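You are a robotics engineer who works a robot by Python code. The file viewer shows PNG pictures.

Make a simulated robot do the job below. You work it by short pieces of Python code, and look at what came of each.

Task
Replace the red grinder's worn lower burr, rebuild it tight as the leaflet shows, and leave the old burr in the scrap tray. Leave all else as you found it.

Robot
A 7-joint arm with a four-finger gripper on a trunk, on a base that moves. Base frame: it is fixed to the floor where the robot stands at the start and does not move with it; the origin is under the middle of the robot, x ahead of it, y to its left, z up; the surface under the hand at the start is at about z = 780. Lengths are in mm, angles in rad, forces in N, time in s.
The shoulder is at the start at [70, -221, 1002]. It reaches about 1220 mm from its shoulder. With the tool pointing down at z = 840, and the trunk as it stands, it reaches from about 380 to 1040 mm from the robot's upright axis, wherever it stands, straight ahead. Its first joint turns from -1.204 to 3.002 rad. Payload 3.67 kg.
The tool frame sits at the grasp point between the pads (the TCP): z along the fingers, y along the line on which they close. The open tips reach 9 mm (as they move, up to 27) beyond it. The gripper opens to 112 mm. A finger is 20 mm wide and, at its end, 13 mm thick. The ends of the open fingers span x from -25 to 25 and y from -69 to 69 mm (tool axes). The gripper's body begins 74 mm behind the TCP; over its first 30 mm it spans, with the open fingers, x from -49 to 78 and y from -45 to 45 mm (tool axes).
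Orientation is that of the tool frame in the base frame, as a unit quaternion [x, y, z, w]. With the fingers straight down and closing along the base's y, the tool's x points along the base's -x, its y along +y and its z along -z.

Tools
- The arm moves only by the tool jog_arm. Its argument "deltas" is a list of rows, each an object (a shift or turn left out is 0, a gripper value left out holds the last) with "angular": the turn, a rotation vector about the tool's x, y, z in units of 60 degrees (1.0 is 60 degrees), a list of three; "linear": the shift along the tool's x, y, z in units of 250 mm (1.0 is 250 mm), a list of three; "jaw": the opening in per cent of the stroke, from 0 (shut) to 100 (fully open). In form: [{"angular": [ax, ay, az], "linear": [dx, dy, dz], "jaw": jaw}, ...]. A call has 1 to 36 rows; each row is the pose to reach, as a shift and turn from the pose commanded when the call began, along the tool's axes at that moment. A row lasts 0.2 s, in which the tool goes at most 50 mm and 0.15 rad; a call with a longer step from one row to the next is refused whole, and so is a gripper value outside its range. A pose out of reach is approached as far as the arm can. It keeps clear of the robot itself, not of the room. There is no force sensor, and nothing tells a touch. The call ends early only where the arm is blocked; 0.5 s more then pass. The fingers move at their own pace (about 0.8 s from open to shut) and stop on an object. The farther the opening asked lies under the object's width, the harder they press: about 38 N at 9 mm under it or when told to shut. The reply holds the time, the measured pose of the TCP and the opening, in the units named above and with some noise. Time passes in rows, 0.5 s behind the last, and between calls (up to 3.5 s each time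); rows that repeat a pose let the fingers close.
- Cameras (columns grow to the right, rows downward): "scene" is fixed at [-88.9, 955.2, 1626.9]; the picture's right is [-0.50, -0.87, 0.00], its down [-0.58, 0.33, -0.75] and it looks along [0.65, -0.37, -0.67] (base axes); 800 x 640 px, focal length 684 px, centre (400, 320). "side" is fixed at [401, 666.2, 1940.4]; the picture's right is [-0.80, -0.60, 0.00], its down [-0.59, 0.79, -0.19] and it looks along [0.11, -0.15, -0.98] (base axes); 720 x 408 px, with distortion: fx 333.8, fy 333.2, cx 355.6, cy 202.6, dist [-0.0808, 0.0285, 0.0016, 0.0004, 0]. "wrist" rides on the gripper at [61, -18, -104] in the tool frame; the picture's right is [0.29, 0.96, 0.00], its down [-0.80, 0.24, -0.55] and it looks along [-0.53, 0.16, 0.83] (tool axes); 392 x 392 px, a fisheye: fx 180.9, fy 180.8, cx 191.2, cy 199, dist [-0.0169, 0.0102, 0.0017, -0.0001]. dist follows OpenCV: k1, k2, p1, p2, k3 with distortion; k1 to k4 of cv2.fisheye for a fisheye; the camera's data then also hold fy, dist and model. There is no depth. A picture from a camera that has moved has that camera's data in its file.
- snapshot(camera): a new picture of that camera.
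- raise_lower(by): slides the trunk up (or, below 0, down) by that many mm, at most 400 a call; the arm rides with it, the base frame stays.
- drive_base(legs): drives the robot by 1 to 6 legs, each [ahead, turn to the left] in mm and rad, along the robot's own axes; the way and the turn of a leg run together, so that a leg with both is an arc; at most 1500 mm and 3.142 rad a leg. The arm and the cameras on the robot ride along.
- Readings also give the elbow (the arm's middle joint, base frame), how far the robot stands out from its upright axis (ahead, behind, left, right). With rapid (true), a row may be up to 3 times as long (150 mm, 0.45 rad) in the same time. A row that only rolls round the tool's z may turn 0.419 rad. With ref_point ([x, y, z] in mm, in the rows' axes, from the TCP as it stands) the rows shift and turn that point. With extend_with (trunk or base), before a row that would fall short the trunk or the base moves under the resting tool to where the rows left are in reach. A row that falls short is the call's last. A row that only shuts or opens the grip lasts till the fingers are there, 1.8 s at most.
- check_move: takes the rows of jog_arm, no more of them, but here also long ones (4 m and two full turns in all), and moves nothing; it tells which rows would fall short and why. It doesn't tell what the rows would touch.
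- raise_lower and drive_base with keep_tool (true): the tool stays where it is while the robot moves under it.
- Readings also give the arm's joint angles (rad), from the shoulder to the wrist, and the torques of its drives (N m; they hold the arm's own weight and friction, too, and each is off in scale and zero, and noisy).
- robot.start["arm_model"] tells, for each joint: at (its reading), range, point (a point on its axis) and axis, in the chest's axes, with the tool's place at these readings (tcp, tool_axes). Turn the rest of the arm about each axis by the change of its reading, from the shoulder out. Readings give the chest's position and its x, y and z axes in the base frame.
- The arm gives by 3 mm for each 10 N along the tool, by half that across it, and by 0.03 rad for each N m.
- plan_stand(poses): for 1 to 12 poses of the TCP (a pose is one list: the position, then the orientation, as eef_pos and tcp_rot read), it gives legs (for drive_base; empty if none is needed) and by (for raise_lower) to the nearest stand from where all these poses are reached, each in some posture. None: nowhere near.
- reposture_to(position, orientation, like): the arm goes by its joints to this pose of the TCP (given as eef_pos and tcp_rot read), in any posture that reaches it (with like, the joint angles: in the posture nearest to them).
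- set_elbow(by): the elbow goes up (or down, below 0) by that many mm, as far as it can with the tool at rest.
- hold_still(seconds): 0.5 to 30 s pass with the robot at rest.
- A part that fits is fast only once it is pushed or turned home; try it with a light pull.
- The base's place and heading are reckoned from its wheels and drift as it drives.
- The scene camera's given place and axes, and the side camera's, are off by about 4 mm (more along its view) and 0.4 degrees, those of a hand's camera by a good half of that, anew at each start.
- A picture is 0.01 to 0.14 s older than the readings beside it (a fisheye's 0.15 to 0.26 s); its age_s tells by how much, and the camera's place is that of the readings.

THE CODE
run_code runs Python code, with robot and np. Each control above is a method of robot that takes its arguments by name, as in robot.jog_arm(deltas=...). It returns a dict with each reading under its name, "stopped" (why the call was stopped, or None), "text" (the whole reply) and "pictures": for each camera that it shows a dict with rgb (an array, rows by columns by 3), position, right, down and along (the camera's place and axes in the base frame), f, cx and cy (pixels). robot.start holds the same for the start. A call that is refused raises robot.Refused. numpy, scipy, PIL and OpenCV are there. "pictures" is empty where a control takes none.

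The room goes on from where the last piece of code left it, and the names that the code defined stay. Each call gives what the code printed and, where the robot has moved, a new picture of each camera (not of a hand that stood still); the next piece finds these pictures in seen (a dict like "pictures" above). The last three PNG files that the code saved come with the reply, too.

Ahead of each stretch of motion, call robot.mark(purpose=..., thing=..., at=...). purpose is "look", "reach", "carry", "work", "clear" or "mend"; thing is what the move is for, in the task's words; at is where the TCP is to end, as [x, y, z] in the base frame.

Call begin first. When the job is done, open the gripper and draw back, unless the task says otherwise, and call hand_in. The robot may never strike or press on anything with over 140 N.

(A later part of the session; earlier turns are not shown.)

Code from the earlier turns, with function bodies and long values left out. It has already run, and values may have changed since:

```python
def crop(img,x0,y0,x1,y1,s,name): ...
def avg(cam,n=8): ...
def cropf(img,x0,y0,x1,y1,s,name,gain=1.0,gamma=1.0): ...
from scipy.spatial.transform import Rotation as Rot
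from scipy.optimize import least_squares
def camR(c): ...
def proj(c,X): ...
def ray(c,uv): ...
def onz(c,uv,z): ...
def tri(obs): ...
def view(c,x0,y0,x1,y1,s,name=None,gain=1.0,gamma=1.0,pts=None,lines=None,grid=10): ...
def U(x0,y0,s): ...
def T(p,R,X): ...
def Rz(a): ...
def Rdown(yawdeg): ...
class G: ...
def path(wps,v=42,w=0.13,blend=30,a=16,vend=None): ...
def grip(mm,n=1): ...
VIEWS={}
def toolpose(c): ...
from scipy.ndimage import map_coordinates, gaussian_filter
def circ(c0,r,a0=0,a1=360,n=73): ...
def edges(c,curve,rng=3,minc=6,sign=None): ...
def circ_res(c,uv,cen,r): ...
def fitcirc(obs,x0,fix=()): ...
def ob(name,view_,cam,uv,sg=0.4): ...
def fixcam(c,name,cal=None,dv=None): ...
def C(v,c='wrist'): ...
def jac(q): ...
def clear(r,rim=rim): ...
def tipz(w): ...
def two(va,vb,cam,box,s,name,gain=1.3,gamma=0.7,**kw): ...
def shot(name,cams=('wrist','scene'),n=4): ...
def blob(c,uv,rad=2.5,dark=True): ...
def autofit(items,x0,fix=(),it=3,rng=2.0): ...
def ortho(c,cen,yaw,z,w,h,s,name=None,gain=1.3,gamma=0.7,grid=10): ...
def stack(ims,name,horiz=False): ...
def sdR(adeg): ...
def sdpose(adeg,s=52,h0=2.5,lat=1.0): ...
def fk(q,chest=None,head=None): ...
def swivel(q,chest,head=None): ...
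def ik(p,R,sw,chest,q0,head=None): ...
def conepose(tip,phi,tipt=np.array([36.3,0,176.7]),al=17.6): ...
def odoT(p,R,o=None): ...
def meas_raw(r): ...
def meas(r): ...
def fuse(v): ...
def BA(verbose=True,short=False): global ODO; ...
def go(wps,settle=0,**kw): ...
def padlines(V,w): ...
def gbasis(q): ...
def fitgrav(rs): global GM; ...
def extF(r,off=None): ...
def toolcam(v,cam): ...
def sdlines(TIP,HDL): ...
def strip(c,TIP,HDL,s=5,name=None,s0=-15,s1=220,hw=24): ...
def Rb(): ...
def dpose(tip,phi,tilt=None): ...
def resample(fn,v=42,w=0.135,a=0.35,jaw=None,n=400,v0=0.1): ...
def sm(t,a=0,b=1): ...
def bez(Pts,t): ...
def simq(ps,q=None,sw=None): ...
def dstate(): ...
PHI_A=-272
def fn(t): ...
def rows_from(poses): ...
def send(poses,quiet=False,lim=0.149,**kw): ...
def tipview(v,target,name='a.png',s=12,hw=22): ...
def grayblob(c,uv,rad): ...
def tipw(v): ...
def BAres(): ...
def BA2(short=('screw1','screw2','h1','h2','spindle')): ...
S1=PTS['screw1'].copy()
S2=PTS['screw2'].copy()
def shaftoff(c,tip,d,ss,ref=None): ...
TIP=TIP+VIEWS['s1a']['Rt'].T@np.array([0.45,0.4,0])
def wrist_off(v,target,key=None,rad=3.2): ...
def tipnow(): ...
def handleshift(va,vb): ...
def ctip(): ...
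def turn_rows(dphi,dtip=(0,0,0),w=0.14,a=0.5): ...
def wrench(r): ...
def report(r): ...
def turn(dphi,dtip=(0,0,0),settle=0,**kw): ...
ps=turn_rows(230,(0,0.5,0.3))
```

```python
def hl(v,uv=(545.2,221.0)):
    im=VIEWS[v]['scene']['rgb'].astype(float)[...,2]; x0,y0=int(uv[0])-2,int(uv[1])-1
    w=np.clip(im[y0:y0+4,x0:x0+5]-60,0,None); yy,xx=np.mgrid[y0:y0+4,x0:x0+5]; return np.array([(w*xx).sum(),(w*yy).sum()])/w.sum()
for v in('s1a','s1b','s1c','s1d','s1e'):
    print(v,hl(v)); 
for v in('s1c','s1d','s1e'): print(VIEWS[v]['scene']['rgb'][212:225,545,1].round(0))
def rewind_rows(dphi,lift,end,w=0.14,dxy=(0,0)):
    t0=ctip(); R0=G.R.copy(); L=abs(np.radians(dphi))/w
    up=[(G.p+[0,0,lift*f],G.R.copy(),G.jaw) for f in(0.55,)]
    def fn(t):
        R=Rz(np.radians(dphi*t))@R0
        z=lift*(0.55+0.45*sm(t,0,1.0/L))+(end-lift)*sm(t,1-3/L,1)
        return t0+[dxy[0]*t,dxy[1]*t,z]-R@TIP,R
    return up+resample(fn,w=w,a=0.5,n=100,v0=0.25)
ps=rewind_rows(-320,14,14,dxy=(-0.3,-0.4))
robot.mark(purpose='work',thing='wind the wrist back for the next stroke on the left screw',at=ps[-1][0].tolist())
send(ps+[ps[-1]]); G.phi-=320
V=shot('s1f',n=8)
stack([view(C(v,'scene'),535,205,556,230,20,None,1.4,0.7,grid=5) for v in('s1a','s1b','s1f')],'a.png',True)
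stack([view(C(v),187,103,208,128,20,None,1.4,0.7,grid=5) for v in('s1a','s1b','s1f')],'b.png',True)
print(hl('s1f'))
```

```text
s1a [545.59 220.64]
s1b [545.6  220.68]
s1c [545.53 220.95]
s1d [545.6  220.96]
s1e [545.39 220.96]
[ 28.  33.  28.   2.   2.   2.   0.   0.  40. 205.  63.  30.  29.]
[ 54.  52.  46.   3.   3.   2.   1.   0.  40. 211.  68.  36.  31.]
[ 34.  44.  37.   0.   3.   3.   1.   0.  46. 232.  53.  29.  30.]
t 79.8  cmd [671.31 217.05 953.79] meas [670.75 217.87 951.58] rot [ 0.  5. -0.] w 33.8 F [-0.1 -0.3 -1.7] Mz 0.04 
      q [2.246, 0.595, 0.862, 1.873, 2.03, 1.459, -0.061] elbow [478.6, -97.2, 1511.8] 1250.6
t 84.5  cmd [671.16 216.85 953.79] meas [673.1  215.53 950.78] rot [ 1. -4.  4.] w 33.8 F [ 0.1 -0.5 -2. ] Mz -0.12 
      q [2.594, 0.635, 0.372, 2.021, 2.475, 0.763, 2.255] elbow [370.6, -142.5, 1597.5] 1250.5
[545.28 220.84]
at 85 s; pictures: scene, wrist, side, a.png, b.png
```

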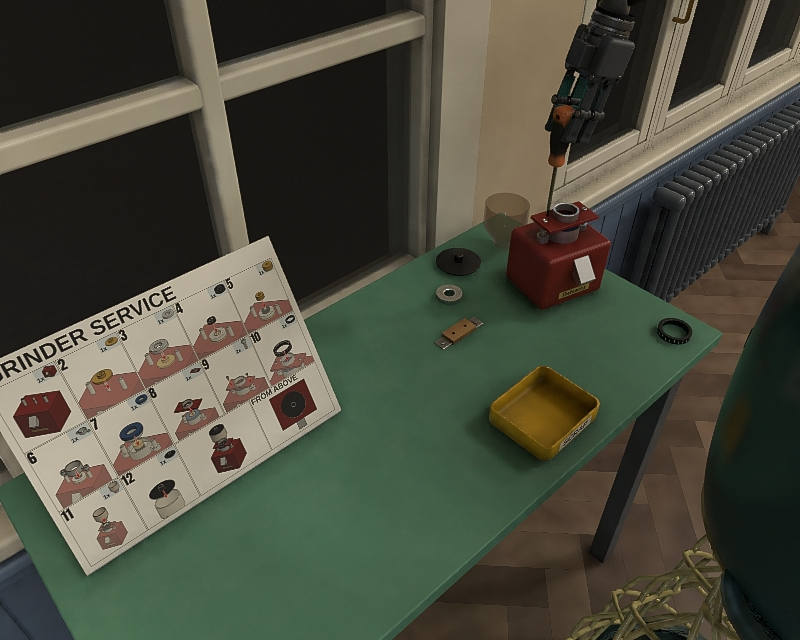

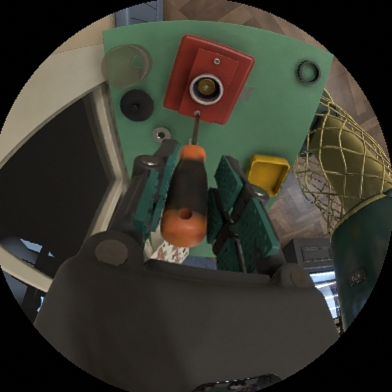

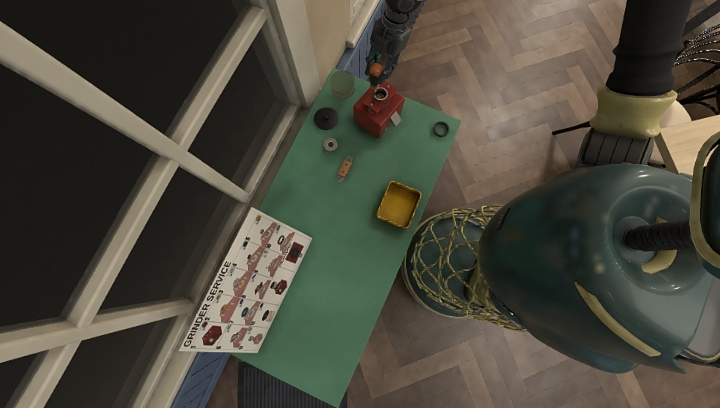

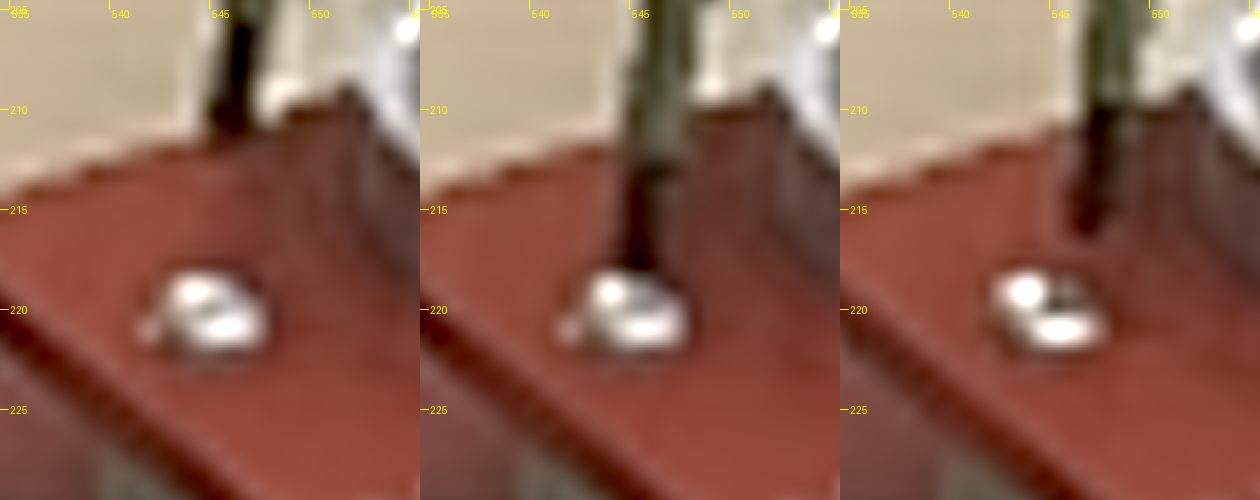

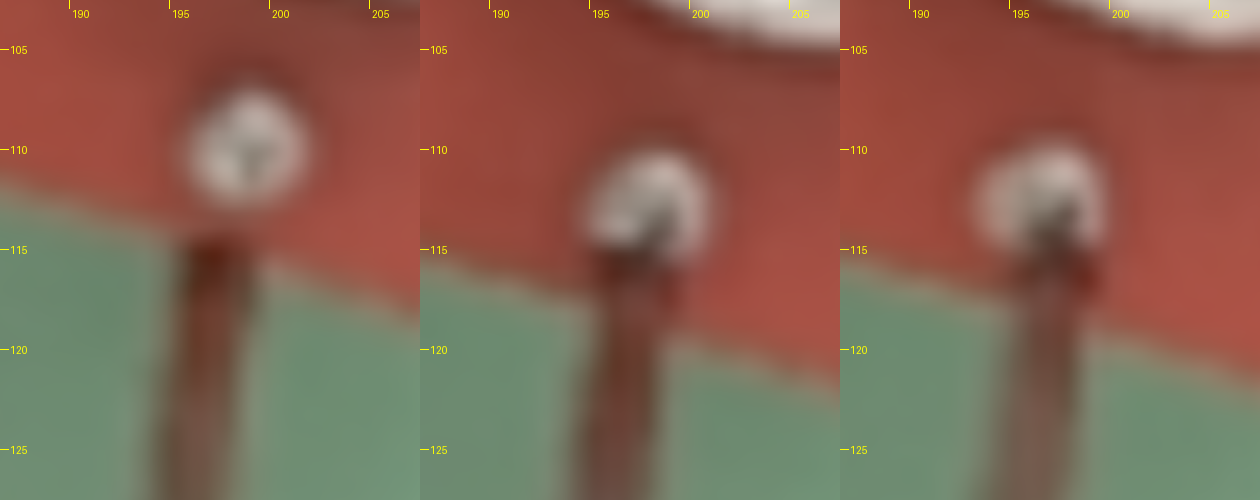

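```python
for v in('ring3','s1a','s1f'):
    print(v,grayblob(C(v,'scene'),(545,220.3),2.6))
V=shot('s1f',n=16)
for v in('s1a','s1f'):
    im=VIEWS[v]['scene']['rgb']; print(v); print(im[216:226,540:550,1].round(0).astype(int))
print(wrist_off('s1f',S1)); print(shaftoff(C('s1f','scene'),S1+[0,0,8],np.array([0,0,-1.]),[20,35,50,65,80]))
for v in ('s1a','s1f'):
    c=C(v); a=grayblob(c,proj(c,S1)[0],3.2)[0]; b=grayblob(c,proj(c,S2)[0],3.2)[0]; print(v,onz(c,a,942.7),onz(c,b,942.7),onz(c,a,942.7)-onz(c,b,942.7))
```

```text
ring3 (array([544.93, 220.29]), np.float64(2.341966709542519))
s1a (array([544.93, 220.3 ]), np.float64(2.311832090971153))
s1f (array([544.8 , 220.15]), np.float64(2.2450040499938897))
s1a
[[ 33  33  33  33  33  28  25  24  24  26]
 [ 33  34  33  32  30  27  23  21  22  26]
 [ 34  33  32  28  44  35  22  18  27  24]
 [ 35  30  29  72 193 163  88  24  21  22]
 [ 33  32  36  79 121  94 124  93  24  22]
 [ 33  32  72  43  93 171 196 127  27  20]
 [ 36  28  29  19  38  58  46  38  18  23]
 [ 39  32  33  28  32  30  31  26  24  25]
 [ 15  35  35  28  28  28  27  27  28  30]
 [ 12  11  32  32  30  31  30  31  29  30]]
s1f
[[ 32  32  34  31  30  35  13   0  23  22]
 [ 32  30  33  30  25  31  31  24  24  22]
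 [ 31  29  29  36  56  27  21  18  22  19]
 [ 29  30  38 148 248  74  54  19  19  20]
 [ 28  33  37  76 138  56  56  43  15  19]
 [ 30  30  22  35  99 219 214 107  26  16]
 [ 34  30  31  17  34  52  47  28  23  27]
 [ 32  35  32  29  31  29  22  23  23  27]
 [ 12  28  34  28  27  28  28  26  26  30]
 [ 14  12  24  34  31  30  27  27  26  28]]
(array([-1.46, -0.57,  8.86]), array([196.68, 112.62]), np.float64(2.9100300236750223))
(array([1.46, 1.41, 1.48, 1.4 , 1.37]), array([-0.7 , -0.72, -0.  ]))
s1a [[672.17 218.77 942.7 ]] [[668.7  130.95 942.7 ]] [[ 3.46 87.82  0.  ]]
s1f [[673.83 217.04 942.7 ]] [[669.82 129.77 942.7 ]] [[ 4.02 87.28  0.  ]]
at 85 s; pictures: none, as the robot has not moved
```

```python
def mv(d,v=8,settle=0): return go([(G.p+np.asarray(d,float),None,None)],v=v,settle=settle)
def offs(v,target,h=4):
    a=wrist_off(v,target); s=shaftoff(C(v,'scene'),target+[0,0,h],np.array([0,0,-1.]),[25,35,50,65])
    print('wrist',a[0],'r',round(a[2],2),'| scene',s[0].mean().round(2),'along',s[1][:2],'wrist says',(a[0][:2]@s[1][:2]).round(2))
    return a[0],s[0].mean(),s[1]
robot.mark(purpose='work',thing='seat the tip in the left screw',at=(G.p+[0.6,0.2,-14]).tolist())
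mv([0.7,0.2,-4.5],settle=1)
V=shot('s1g',n=6); offs('s1g',S1); tipview('s1g',S1,s=18,hw=16)
```

```text
t 85.3  cmd [671.86 217.05 949.29] meas [672.06 217.41 948.  ] rot [ 3. -3.  6.] w 33.8 F [-0.   0.5 -2.8] Mz 0.07 
      q [2.587, 0.634, 0.372, 2.023, 2.471, 0.754, 2.257] elbow [372.2, -138.8, 1595.6] 1250.5
wrist [-0.01  0.36  5.21] r 2.66 | scene 0.74 along [-0.7  -0.72] wrist says -0.25
tip by readings [672.66 217.74 947.9 ]
at 85 s; pictures: scene, wrist, side, a.png
```

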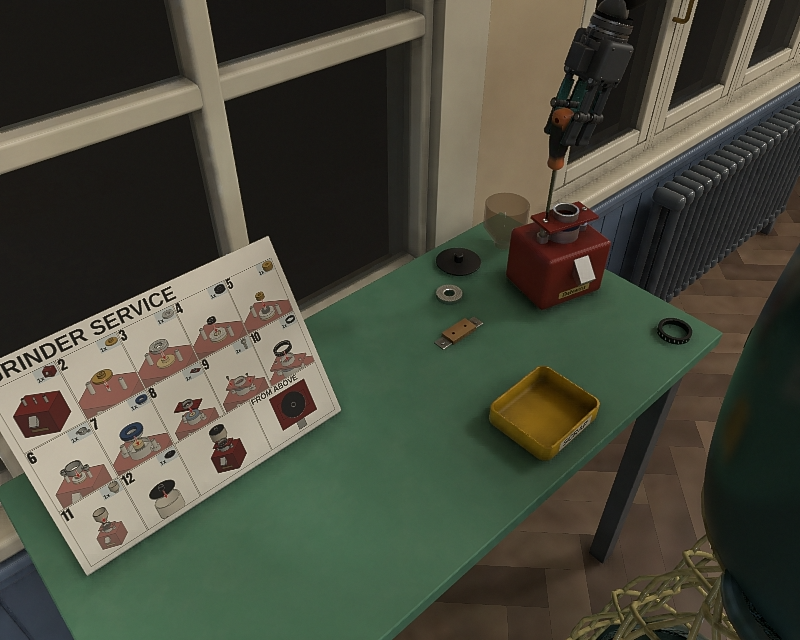

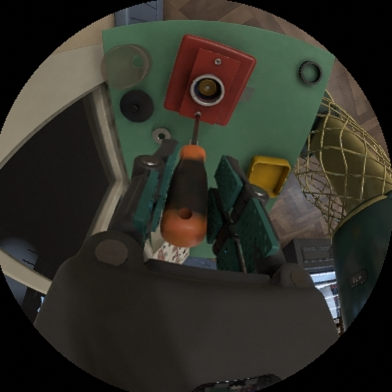

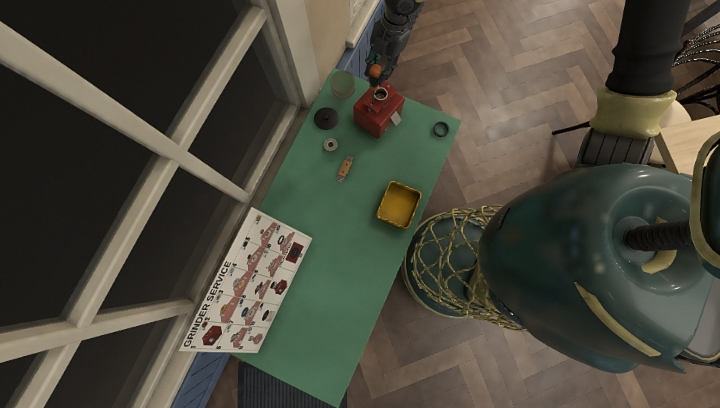

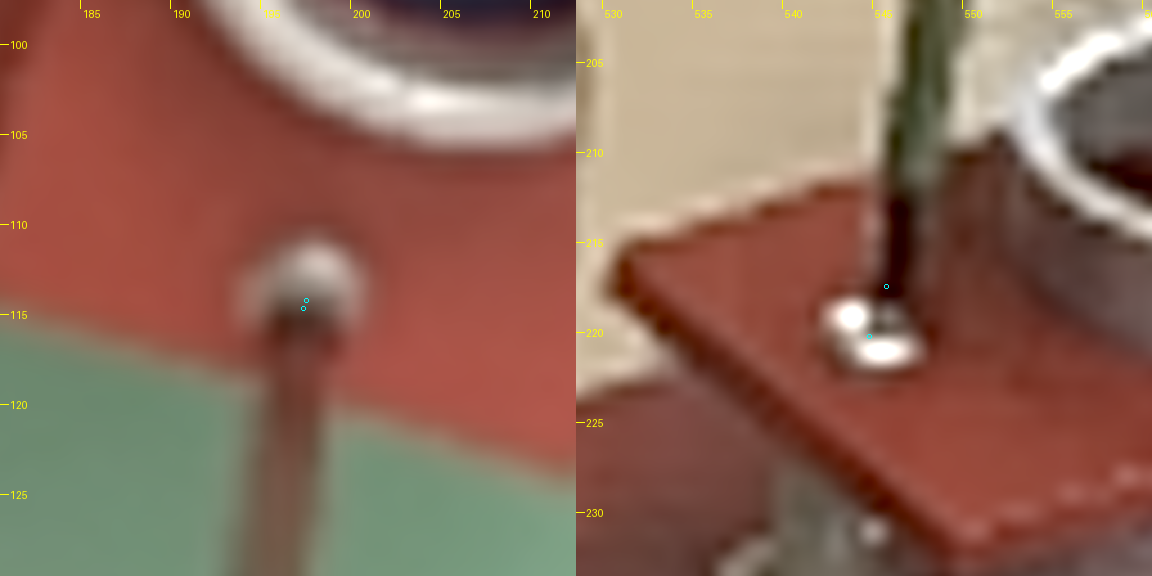

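```python
go([(G.p+[0,0.7,-3],None,None),(G.p+[0,0.7,-12],None,None)],v=4,blend=0.5)
V=shot('s1h',n=6); print(shaftoff(C('s1h','scene'),S1+[0,0,0],np.array([0,0,-1.]),[25,35,50,65]))
robot.mark(purpose='work',thing='unscrew the left screw',at=turn_rows(320)[-1][0].tolist())
turn(70,(0,0,0))
V=shot('s1i',n=6)
stack([view(C(v,'scene'),535,205,556,230,20,None,1.4,0.7,grid=5) for v in('s1c','s1h','s1i')],'a.png',True)
stack([view(C(v),187,103,208,128,20,None,1.4,0.7,grid=5) for v in('s1c','s1h','s1i')],'b.png',True)
```

```text
t 86.4  cmd [671.86 217.75 937.29] meas [672.52 219.43 942.99] rot [  7. -10.   5.] w 33.8 F [ 0.8 -0.6 14.5] Mz 0.1 
      q [2.58, 0.634, 0.368, 2.026, 2.466, 0.737, 2.257] elbow [376.9, -142.1, 1593.9] 1250.6
(array([-0.71, -0.33, -0.47, -0.63]), array([-0.7 , -0.72, -0.  ]))
t 88.8  cmd [671.86 217.75 937.29] meas [671.49 218.85 941.73] rot [ 3.  4. -2.] w 33.8 F [ 0.   0.3 11.9] Mz -0.03 
      q [2.313, 0.679, 0.693, 1.813, 2.368, 1.236, 1.187] elbow [449.0, -144.1, 1513.2] 1250.3
at 89 s; pictures: scene, wrist, side, a.png, b.png
```

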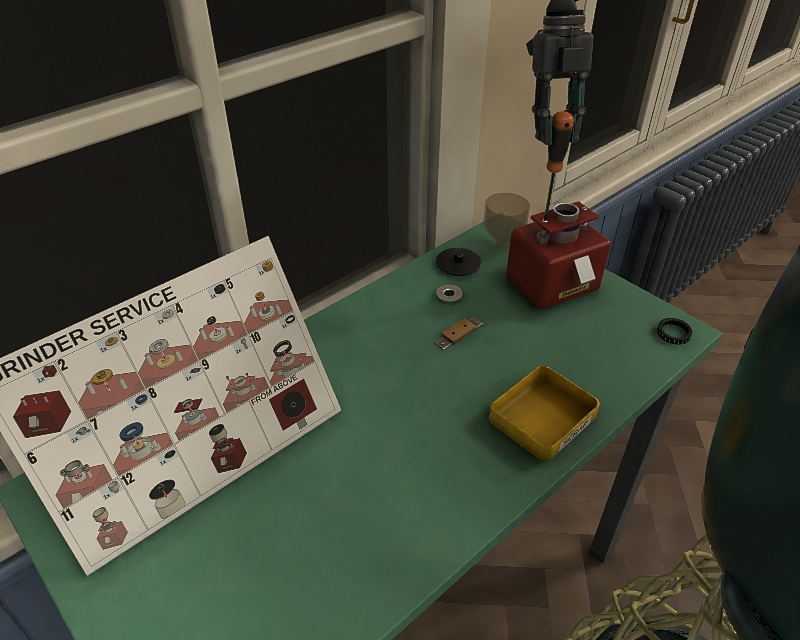

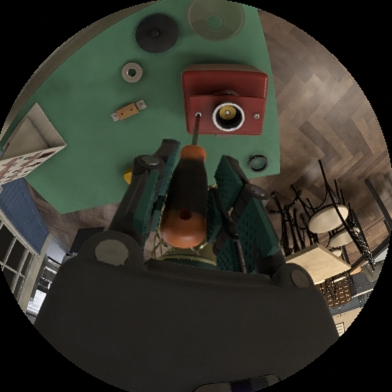

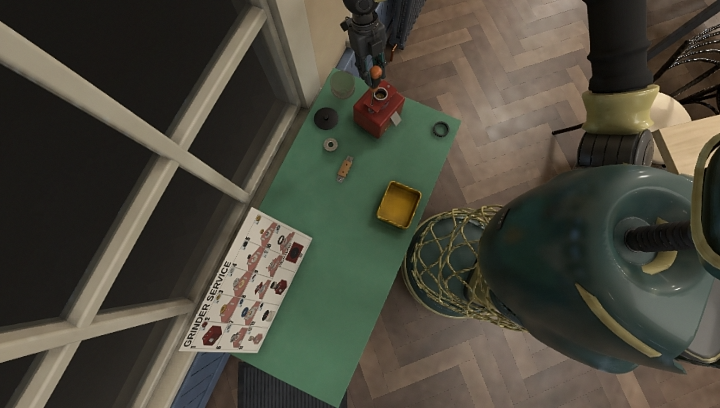

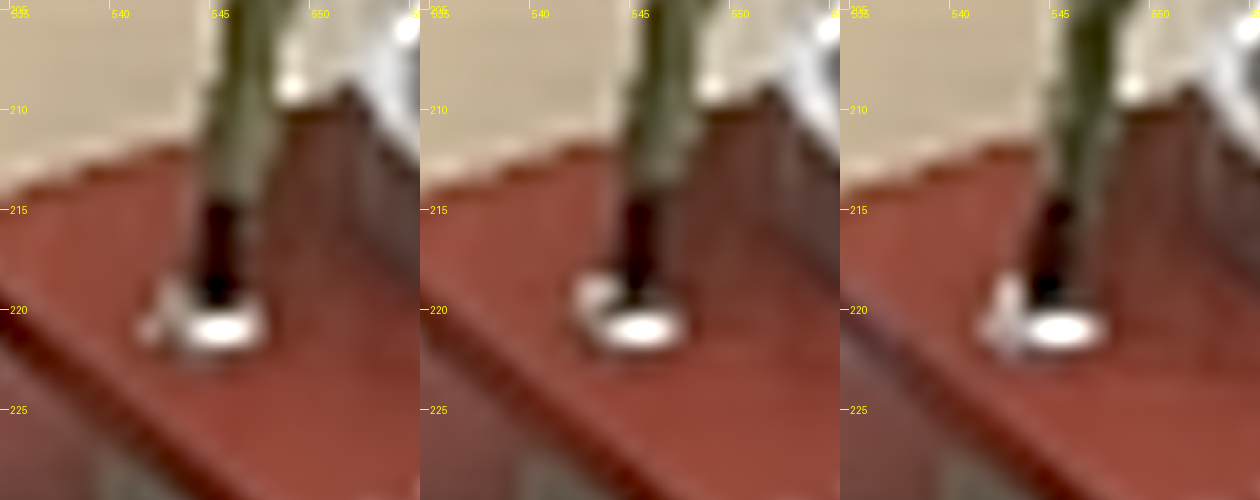

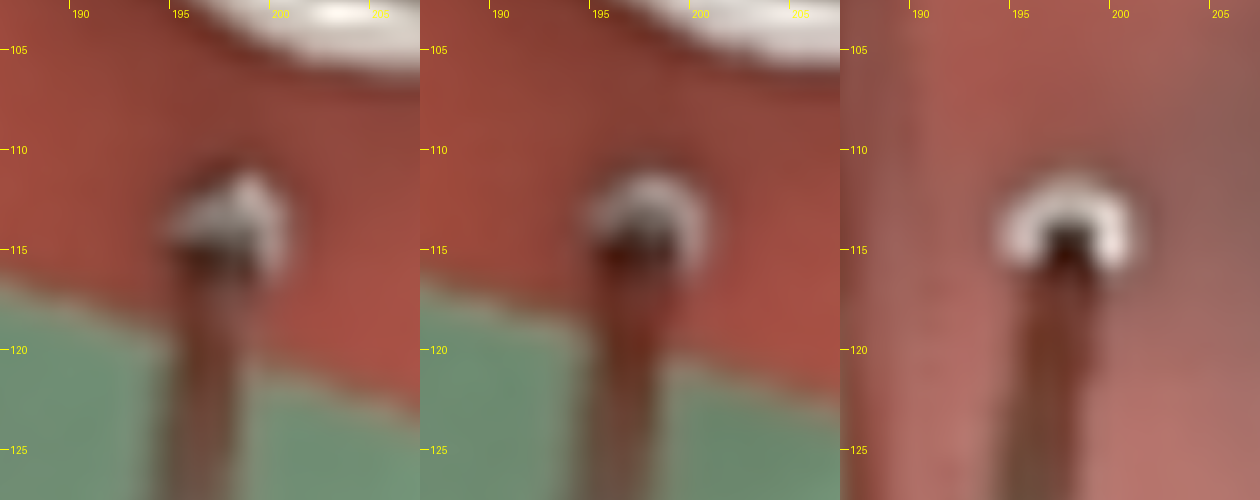

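```python
turn(255,(0,0,1.5))
V=shot('s1j',n=6)
mv([0,0,16],v=6,settle=1)
V=shot('s1k',n=10)
stack([view(C(v,'scene'),535,200,556,230,20,None,1.4,0.7,grid=5) for v in('s1a','s1j','s1k')],'a.png',True)
stack([view(C(v),187,103,208,128,20,None,1.4,0.7,grid=5) for v in('s1a','s1j','s1k')],'b.png',True)
print(grayblob(C('s1k','scene'),(545,220),2.6))
```

```text
t 95.8  cmd [671.86 217.75 938.79] meas [674.41 218.02 942.7 ] rot [ 4. -8. -4.] w 33.8 F [ 0.2 -0.2 10.4] Mz 0.0 
      q [2.166, 1.009, 1.035, 2.131, 1.744, 1.117, -2.878] elbow [398.6, -264.4, 1404.6] 1250.4
t 96.6  cmd [671.86 217.75 954.79] meas [673.24 218.91 953.54] rot [ 0.  2. -2.] w 33.8 F [ 0.3  0.4 -2.5] Mz 0.05 
      q [2.178, 1.005, 1.042, 2.124, 1.772, 1.136, -2.889] elbow [397.9, -266.7, 1411.0] 1250.3
(array([545.05, 219.87]), np.float64(2.1515152509264697))
at 97 s; pictures: scene, wrist, side, a.png, b.png
```

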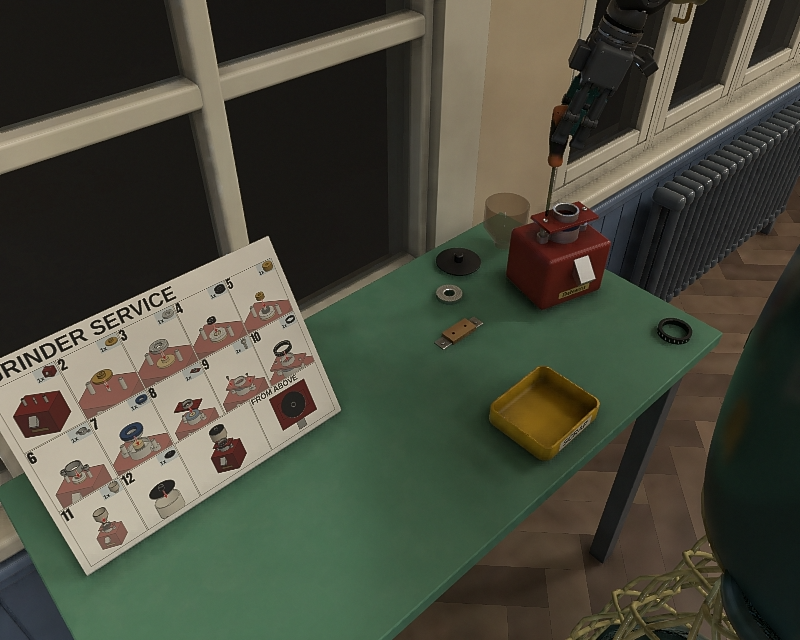

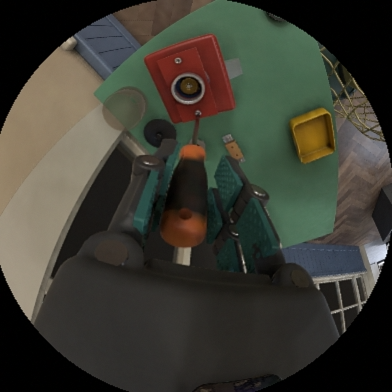

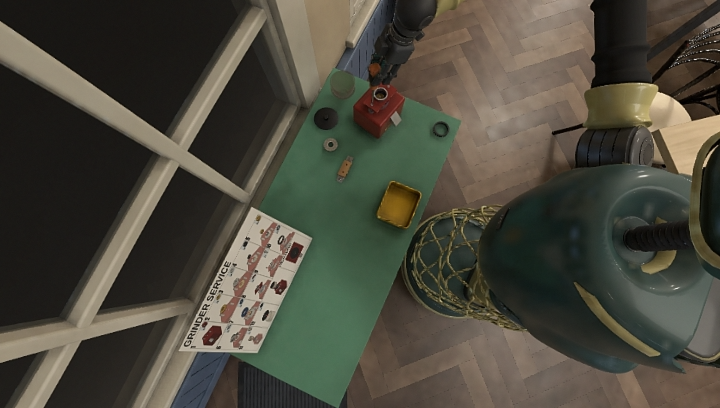

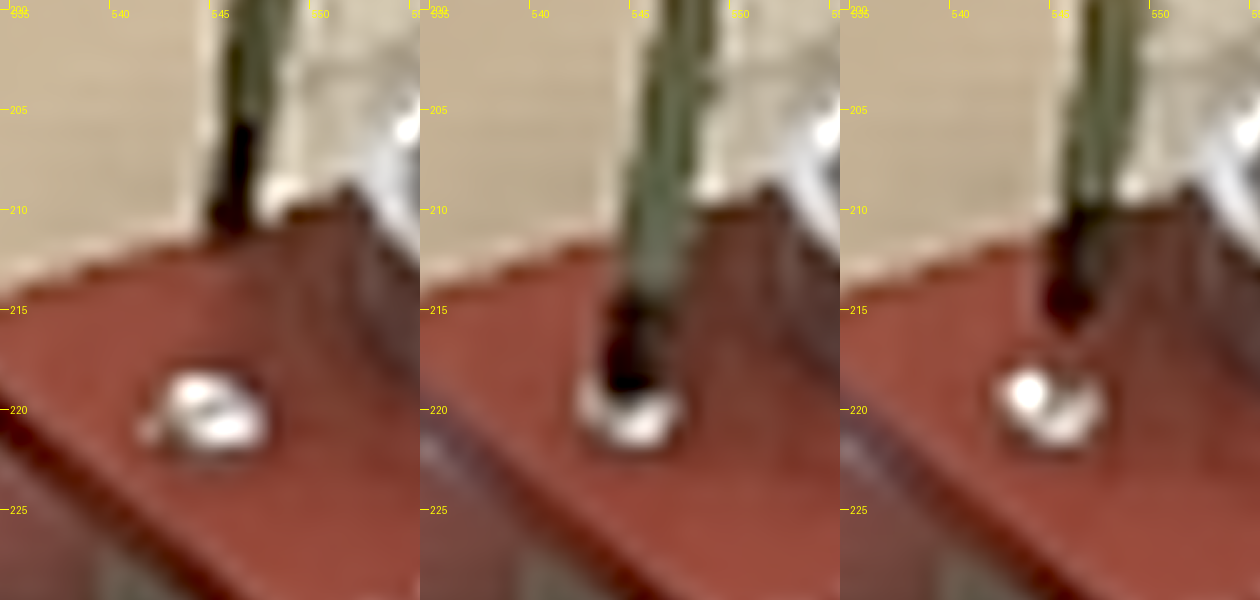

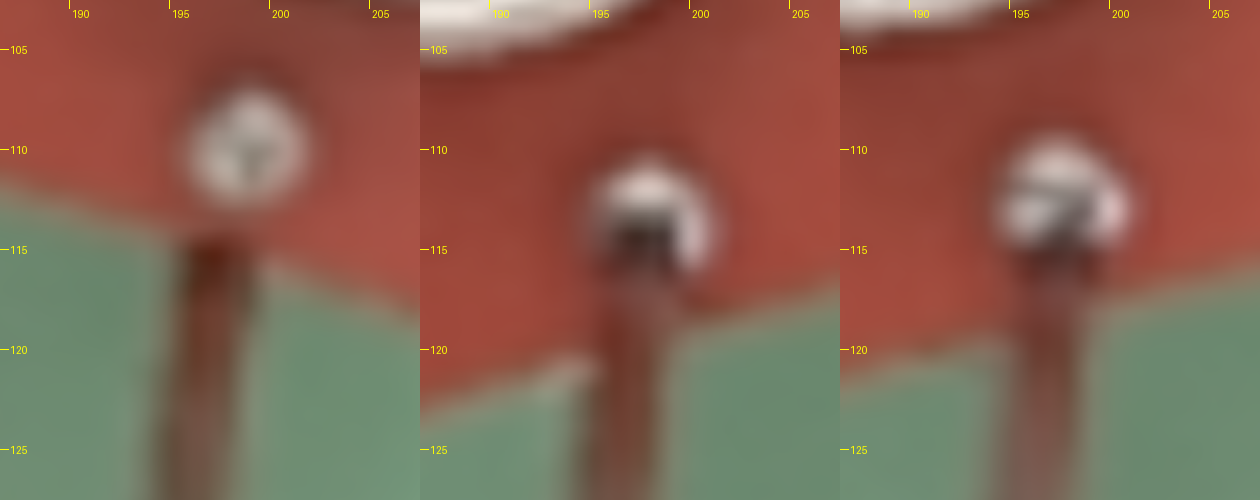

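```python
def spin(seq,rapid=False,quiet=False):
    """seq: (angle about the vertical in rad, shift of the tip in the world), both from the present pose"""
    t0=ctip(); R0=G.R.copy(); ax=R0.T@np.array([0,0,1.]); k=int(np.ceil(len(seq)/36)); n=int(np.ceil(len(seq)/k)); th0=0; d0=np.zeros(3)
    for i in range(0,len(seq),n):
        ch=seq[i:i+n]
        rows=[{'angular':(ax*(th-th0)/(np.pi/3)).tolist(),'linear':(G.R.T@(np.asarray(d)-d0)/250).tolist(),'jaw':G.jaw} for th,d in ch]
        kw=dict(rapid=True) if rapid else {}
        r=robot.jog_arm(deltas=rows,ref_point=TIP.tolist(),**kw)
        th0,d0=ch[-1][0],np.asarray(ch[-1][1],float); G.R=Rz(th0)@R0; G.p=t0+d0-G.R@TIP
        G.last=r; G.log.append(dict(p=G.p.copy(),R=G.R.copy(),jaw=G.jaw,r=r))
        if not quiet or r['stopped']: report(r)
        if r['stopped'] or 'short' in r['text']: print(r['text']); raise RuntimeError('stopped')
    G.phi+=np.degrees(th0); return r
def angles(total,w,a=0.45):
    S=np.linspace(0,abs(total)/w,300); vm=np.minimum(1,np.sqrt(0.06+2*a*np.minimum(S,S[-1]-S)))
    tt=np.r_[0,np.cumsum(2*np.diff(S)/(vm[1:]+vm[:-1]))]; N=int(np.ceil(tt[-1]))
    return np.interp(np.arange(1,N+1)*tt[-1]/N,tt,S)/S[-1]*total
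def rewind(phi_to,tip_end,clear_z,w=0.27,settle=1):
    t0=ctip(); A=angles(np.radians(phi_to-G.phi),w); up=clear_z-t0[2]; seq=[]; N=len(A); e=np.asarray(tip_end,float)-t0
    if up>4: seq=[(0,[0,0,up*0.45]),(A[0]*0.3,[0,0,up*0.9])]
    for i,th in enumerate(A):
        f=sm((i+1)/N,0.2,0.9); g=sm((i+1-(N-3))/3)
        seq.append((th,[e[0]*f,e[1]*f,up+(e[2]-up)*g*0.6]))
    seq+=[(A[-1],e)]*(1+settle)
    return spin(seq,rapid=True)
def drive(dphi,dz=0,w=0.147,dxy=(0,0)):
    A=angles(np.radians(dphi),w); return spin([(th,np.array([dxy[0],dxy[1],dz])*th/A[-1]) for th in A])
def headv(v,uv): 
    b=grayblob(C(v,'scene'),uv,2.6)[0]; return b
print(G.phi)
robot.mark(purpose='work',thing='wind the wrist back for the next stroke on the left screw',at=dpose([671.86,217.5,949.5],-305)[0].tolist())
rewind(-305,[671.86,217.5,950],956)
V=shot('s1l',n=6); offs('s1l',S1+[0,0,0.9]); tipview('s1l',S1+[0,0,0.9],s=18,hw=16)
```

```text
53
t 102.2  cmd [671.86 217.5  950.  ] meas [673.04 218.78 948.83] rot [ 3. -2.  4.] w 33.8 F [ 0.3  0.5 -4.2] Mz -0.09 
      q [2.697, 0.449, 0.215, 2.124, 2.534, 0.497, 2.803] elbow [344.3, -68.3, 1660.6] 1251.3
wrist [0.35 1.81 5.41] r 2.74 | scene 0.41 along [-0.7  -0.72] wrist says -1.55
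tip by readings [672.94 219.13 948.99]
at 102 s; pictures: scene, wrist, side, a.png
```

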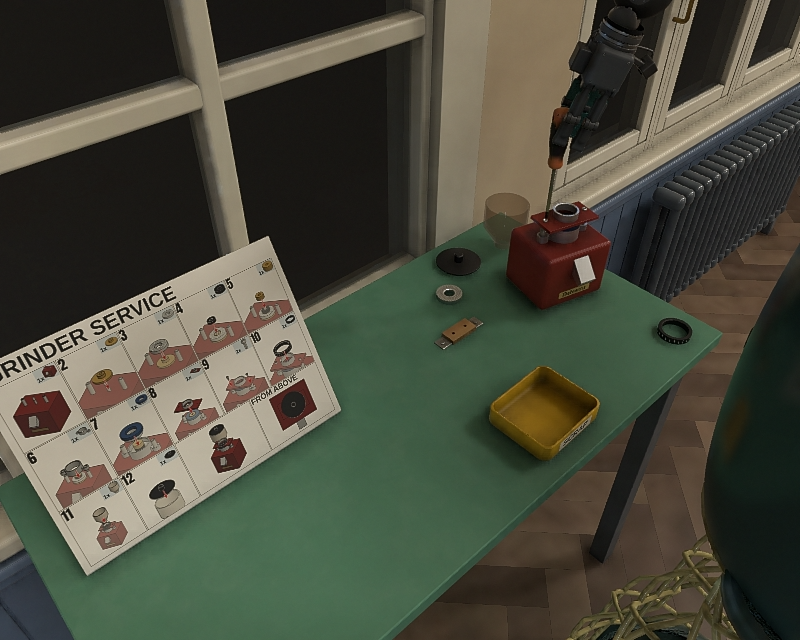

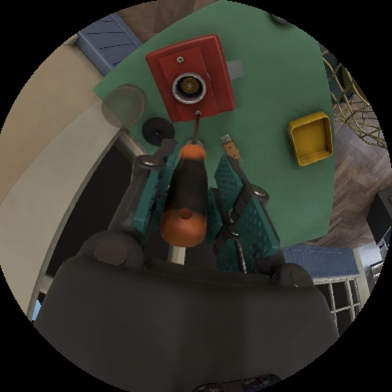

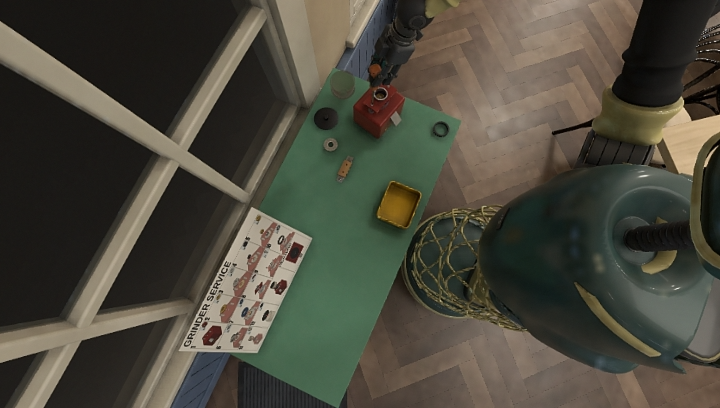

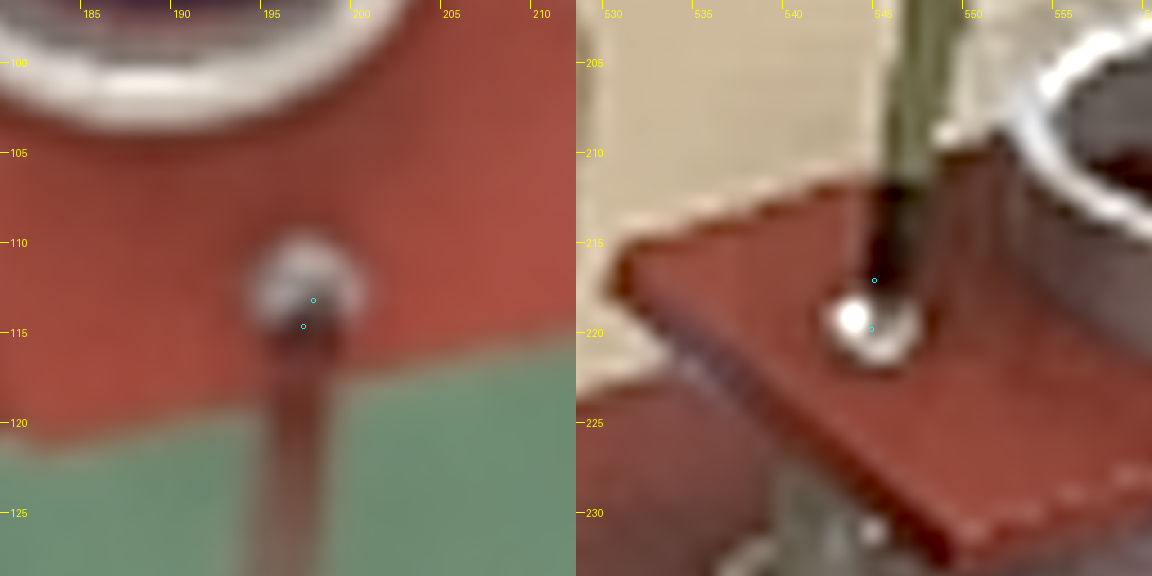

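```python
def stroke_out(tag,S,uv,zpress,what):
    t=ctip()
    robot.mark(purpose='work',thing='unscrew the '+what,at=(G.p+[0,0,zpress-t[2]]).tolist())
    A=angles(np.radians(53-G.phi),0.147); dz=zpress-t[2]
    seq=[(0,[0,0,dz*f]) for f in(0.35,0.7,1.0)]+[(th,[0,0,dz+0.7*th/A[-1]]) for th in A]
    spin(seq)
    shot(tag+'e',n=4)
    mv([0,0,15],v=8)
    shot(tag,n=8); b=headv(tag,uv); print(tag,'head',b)
    return b
b=stroke_out('s1m',S1,(545,219.6),939,'left screw')
stack([view(C(v,'scene'),535,200,556,230,20,None,1.4,0.7,grid=5) for v in('s1k','s1me','s1m')],'a.png',True)
stack([view(C(v),187,103,208,128,20,None,1.4,0.7,grid=5) for v in('s1k','s1me','s1m')],'b.png',True)
```

```text
t 107.5  cmd [671.86 217.5  939.33] meas [671.67 217.76 944.87] rot [ 2. -4.  0.] w 33.8 F [ 0.2  0.4 12.6] Mz -0.02 
      q [2.215, 0.614, 0.862, 1.826, 2.103, 1.457, 0.264] elbow [482.7, -107.2, 1497.6] 1251.3
t 112.4  cmd [671.86 217.5  939.7 ] meas [673.92 219.22 944.37] rot [ 6. -3.  3.] w 33.8 F [-0.3 -0.5  9. ] Mz 0.05 
      q [2.149, 1.012, 1.051, 2.131, 1.742, 1.124, -2.885] elbow [400.5, -268.0, 1403.3] 1252.9
t 113.3  cmd [671.86 217.5  954.7 ] meas [673.76 218.19 953.43] rot [-2. -0.  5.] w 33.1 F [ 0.2  0.2 -2.5] Mz -0.01 
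      q [2.161, 1.009, 1.058, 2.124, 1.761, 1.141, -2.892] elbow [403.8, -265.6, 1407.1] 1253.1
s1m head [545.05 219.75]
at 113 s; pictures: scene, wrist, side, a.png, b.png
```

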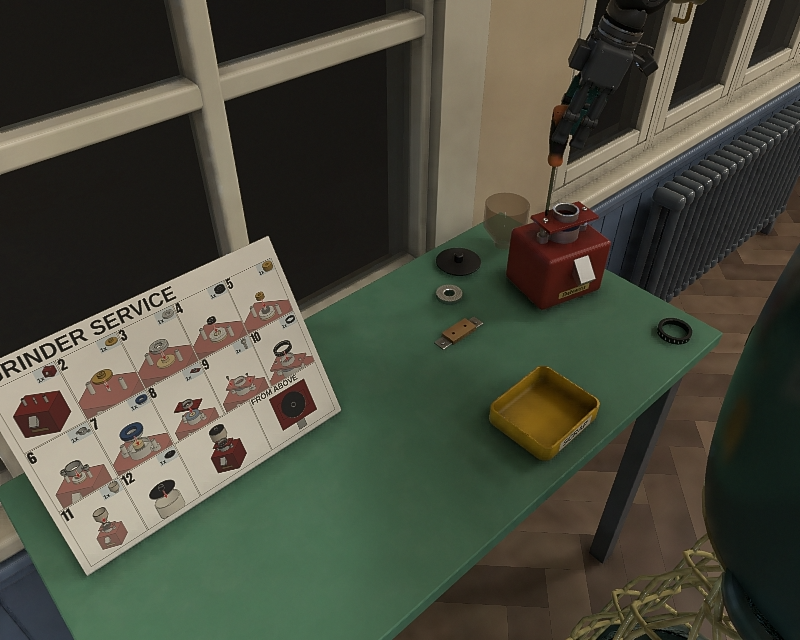

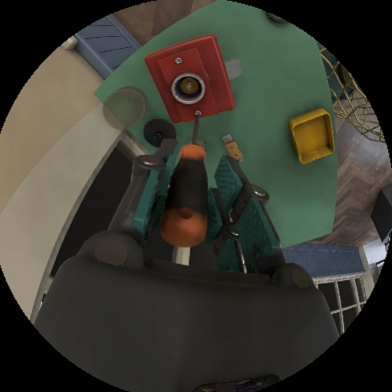

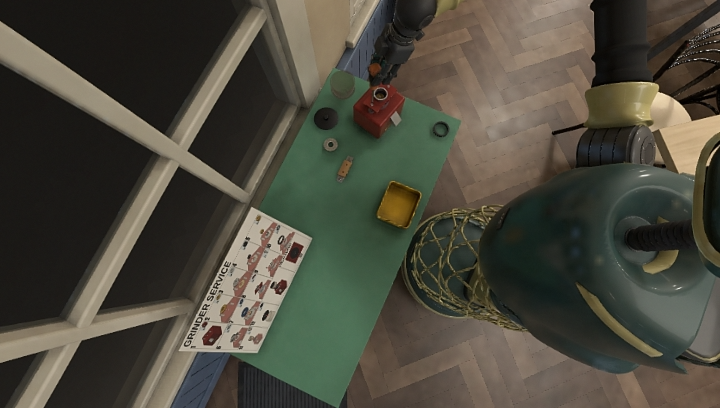

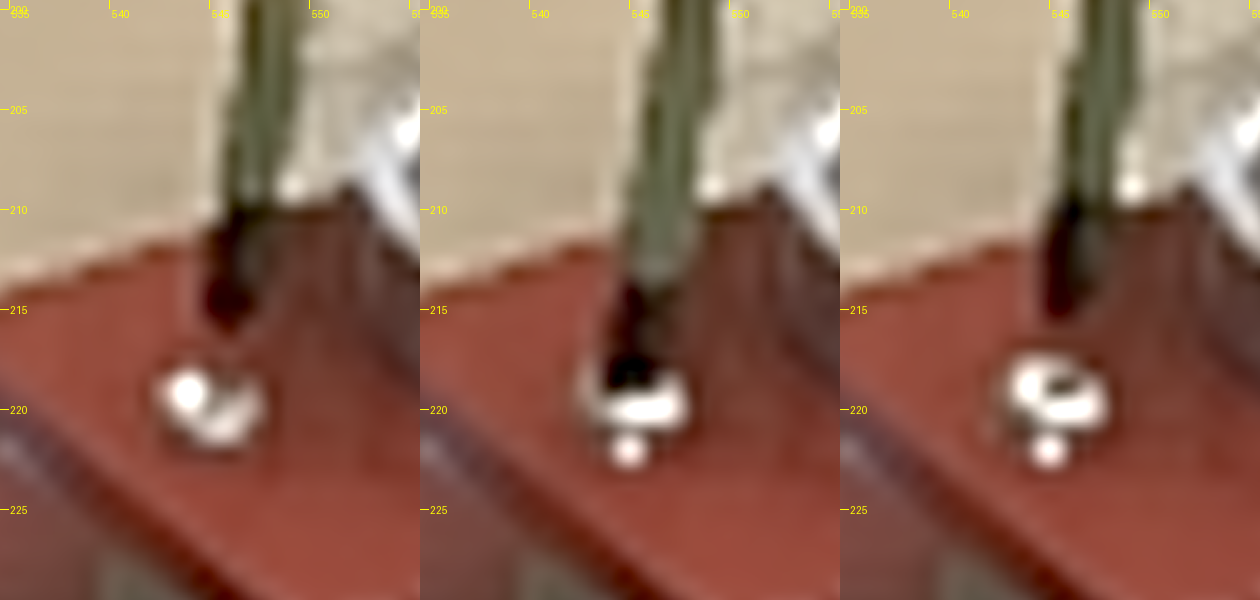

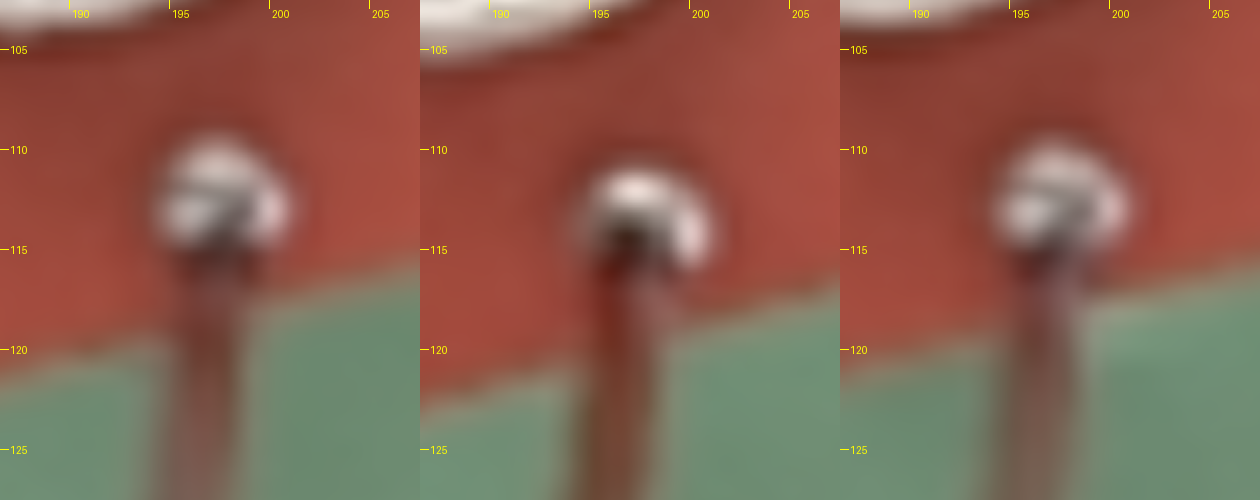

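```python
def stroke_out(tag,xy,zhead,what,phi0=-305,phi1=53,wind=True):
    if wind:
        robot.mark(purpose='work',thing='wind the wrist back for the next stroke on the '+what,at=dpose([*xy,zhead+6],phi0)[0].tolist())
        rewind(phi0,[*xy,zhead+6],ctip()[2],settle=0)
    t=ctip(); dz=zhead-4-t[2]
    robot.mark(purpose='work',thing='unscrew the '+what,at=dpose([*xy,zhead-3],phi1)[0].tolist())
    A=angles(np.radians(phi1-G.phi),0.208)
    seq=[(0,[0,0,dz*f]) for f in(0.4,0.8,1.0)]+[(th,[0,0,dz+0.7*th/A[-1]]) for th in A]
    spin(seq,rapid=True)
    shot(tag+'e',n=4)
    mv([0,0,15],v=8)
    shot(tag,n=8)
def showseq(vs,box=(535,198,556,228),name='a.png',s=14):
    stack([view(C(v,'scene'),*box,s,None,1.4,0.7,grid=5) for v in vs],name,True)
XY1=[671.8,217.7]
stroke_out('s1n',XY1,944.3,'left screw')
showseq(['s1me','s1m','s1ne','s1n'])
```

```text
t 119.0  cmd [671.8 217.7 950.3] meas [673.28 218.43 949.44] rot [-0.  0.  6.] w 33.1 F [ 0.8  0.6 -4.5] Mz -0.04 
      q [2.702, 0.429, 0.204, 2.122, 2.573, 0.496, 2.772] elbow [342.5, -62.4, 1666.7] 1250.3
t 126.4  cmd [671.8 217.7 941. ] meas [673.16 219.26 945.08] rot [ 4. -6.  1.] w 33.1 F [ 0.3 -0.1  9.8] Mz -0.07 
      q [2.161, 1.011, 1.042, 2.133, 1.745, 1.121, -2.883] elbow [401.2, -265.7, 1405.9] 1251.5
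t 127.5  cmd [671.8 217.7 956. ] meas [672.04 218.44 955.96] rot [2. 2. 3.] w 33.1 F [-0.3 -0.2 -1.4] Mz 0.03 
      q [2.175, 1.007, 1.049, 2.126, 1.766, 1.138, -2.89] elbow [397.7, -265.0, 1408.5] 1252.2
at 127 s; pictures: scene, wrist, side, a.png
```

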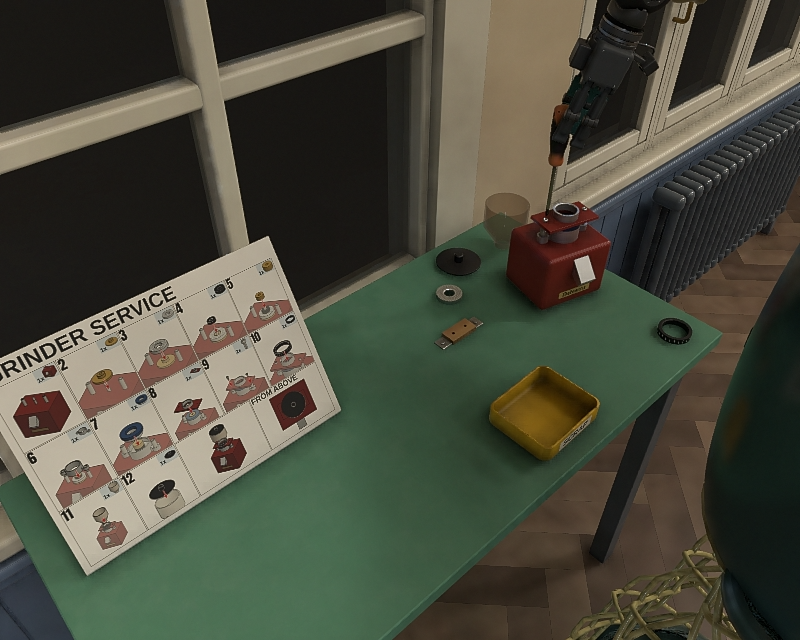

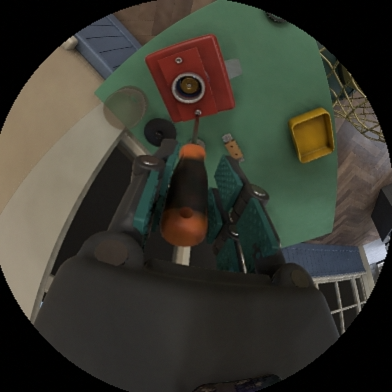

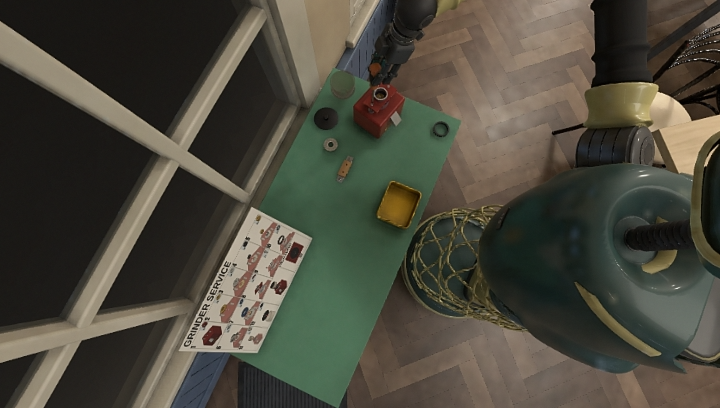

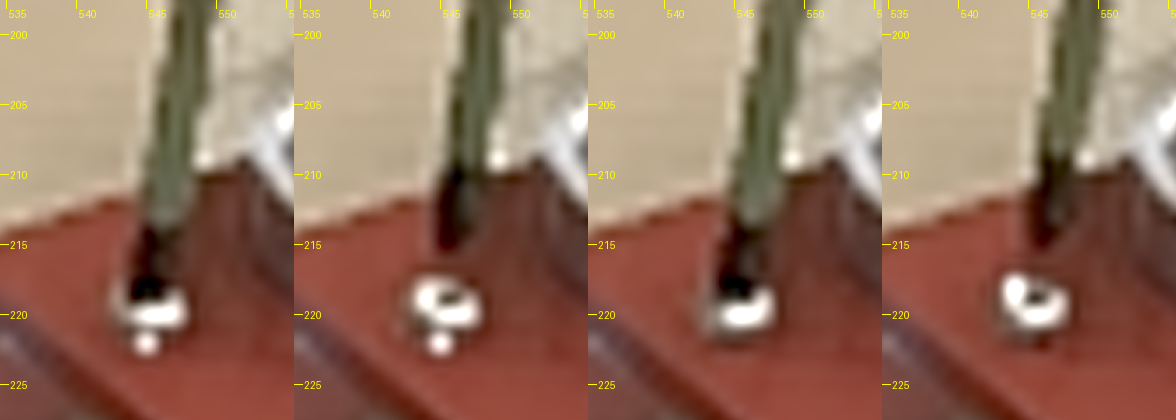

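```python
def align(va,vb,box,cam='scene'):
    x0,y0,x1,y1=box; a=VIEWS[va][cam]['rgb'].astype(float); b=VIEWS[vb][cam]['rgb'].astype(float)
    fa=gaussian_filter(a[...,0]-a[...,1],0.7)[y0:y1,x0:x1]; fb=gaussian_filter(b[...,0]-b[...,1],0.7); yy,xx=np.mgrid[y0:y1,x0:x1]
    def f(d):
        s=map_coordinates(fb[y0-12:y1+12,x0-12:x1+12],[yy-y0+12+d[1],xx-x0+12+d[0]],order=3); return ((s-s.mean())/s.std()-(fa-fa.mean())/fa.std()).ravel()
    return least_squares(f,[0.1,-0.3]).x
stroke_out('s1o',XY1,945,'left screw')
for v in('s1me','s1ne','s1oe'): print(v,align('s1j',v,(545,156,564,176))*[1,-2.0])
showseq(['s1ne','s1n','s1oe','s1o'])
```

```text
t 133.0  cmd [671.8 217.7 951. ] meas [673.41 217.87 950.71] rot [ 2. -3.  4.] w 33.1 F [ 0.3  0.7 -4.3] Mz -0.07 
      q [2.697, 0.454, 0.22, 2.122, 2.524, 0.508, 2.813] elbow [341.9, -71.4, 1657.5] 1252.1
t 140.4  cmd [671.8 217.7 941.7] meas [673.09 219.85 946.83] rot [ 7. -7. -3.] w 33.1 F [ 0.1 -0.6  9.8] Mz -0.03 
      q [2.159, 1.014, 1.049, 2.133, 1.745, 1.124, -2.88] elbow [396.0, -267.6, 1403.3] 1250.8
t 141.4  cmd [671.8 217.7 956.7] meas [672.08 218.78 956.64] rot [ 6. -0. -1.] w 33.1 F [ 0.3  0.4 -2.9] Mz 0.0 
      q [2.171, 1.012, 1.058, 2.128, 1.77, 1.141, -2.889] elbow [396.1, -266.5, 1404.2] 1250.3
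s1me [0.3  1.08]
s1ne [0.98 1.48]
s1oe [1.08 2.49]
at 141 s; pictures: scene, wrist, side, a.png
```

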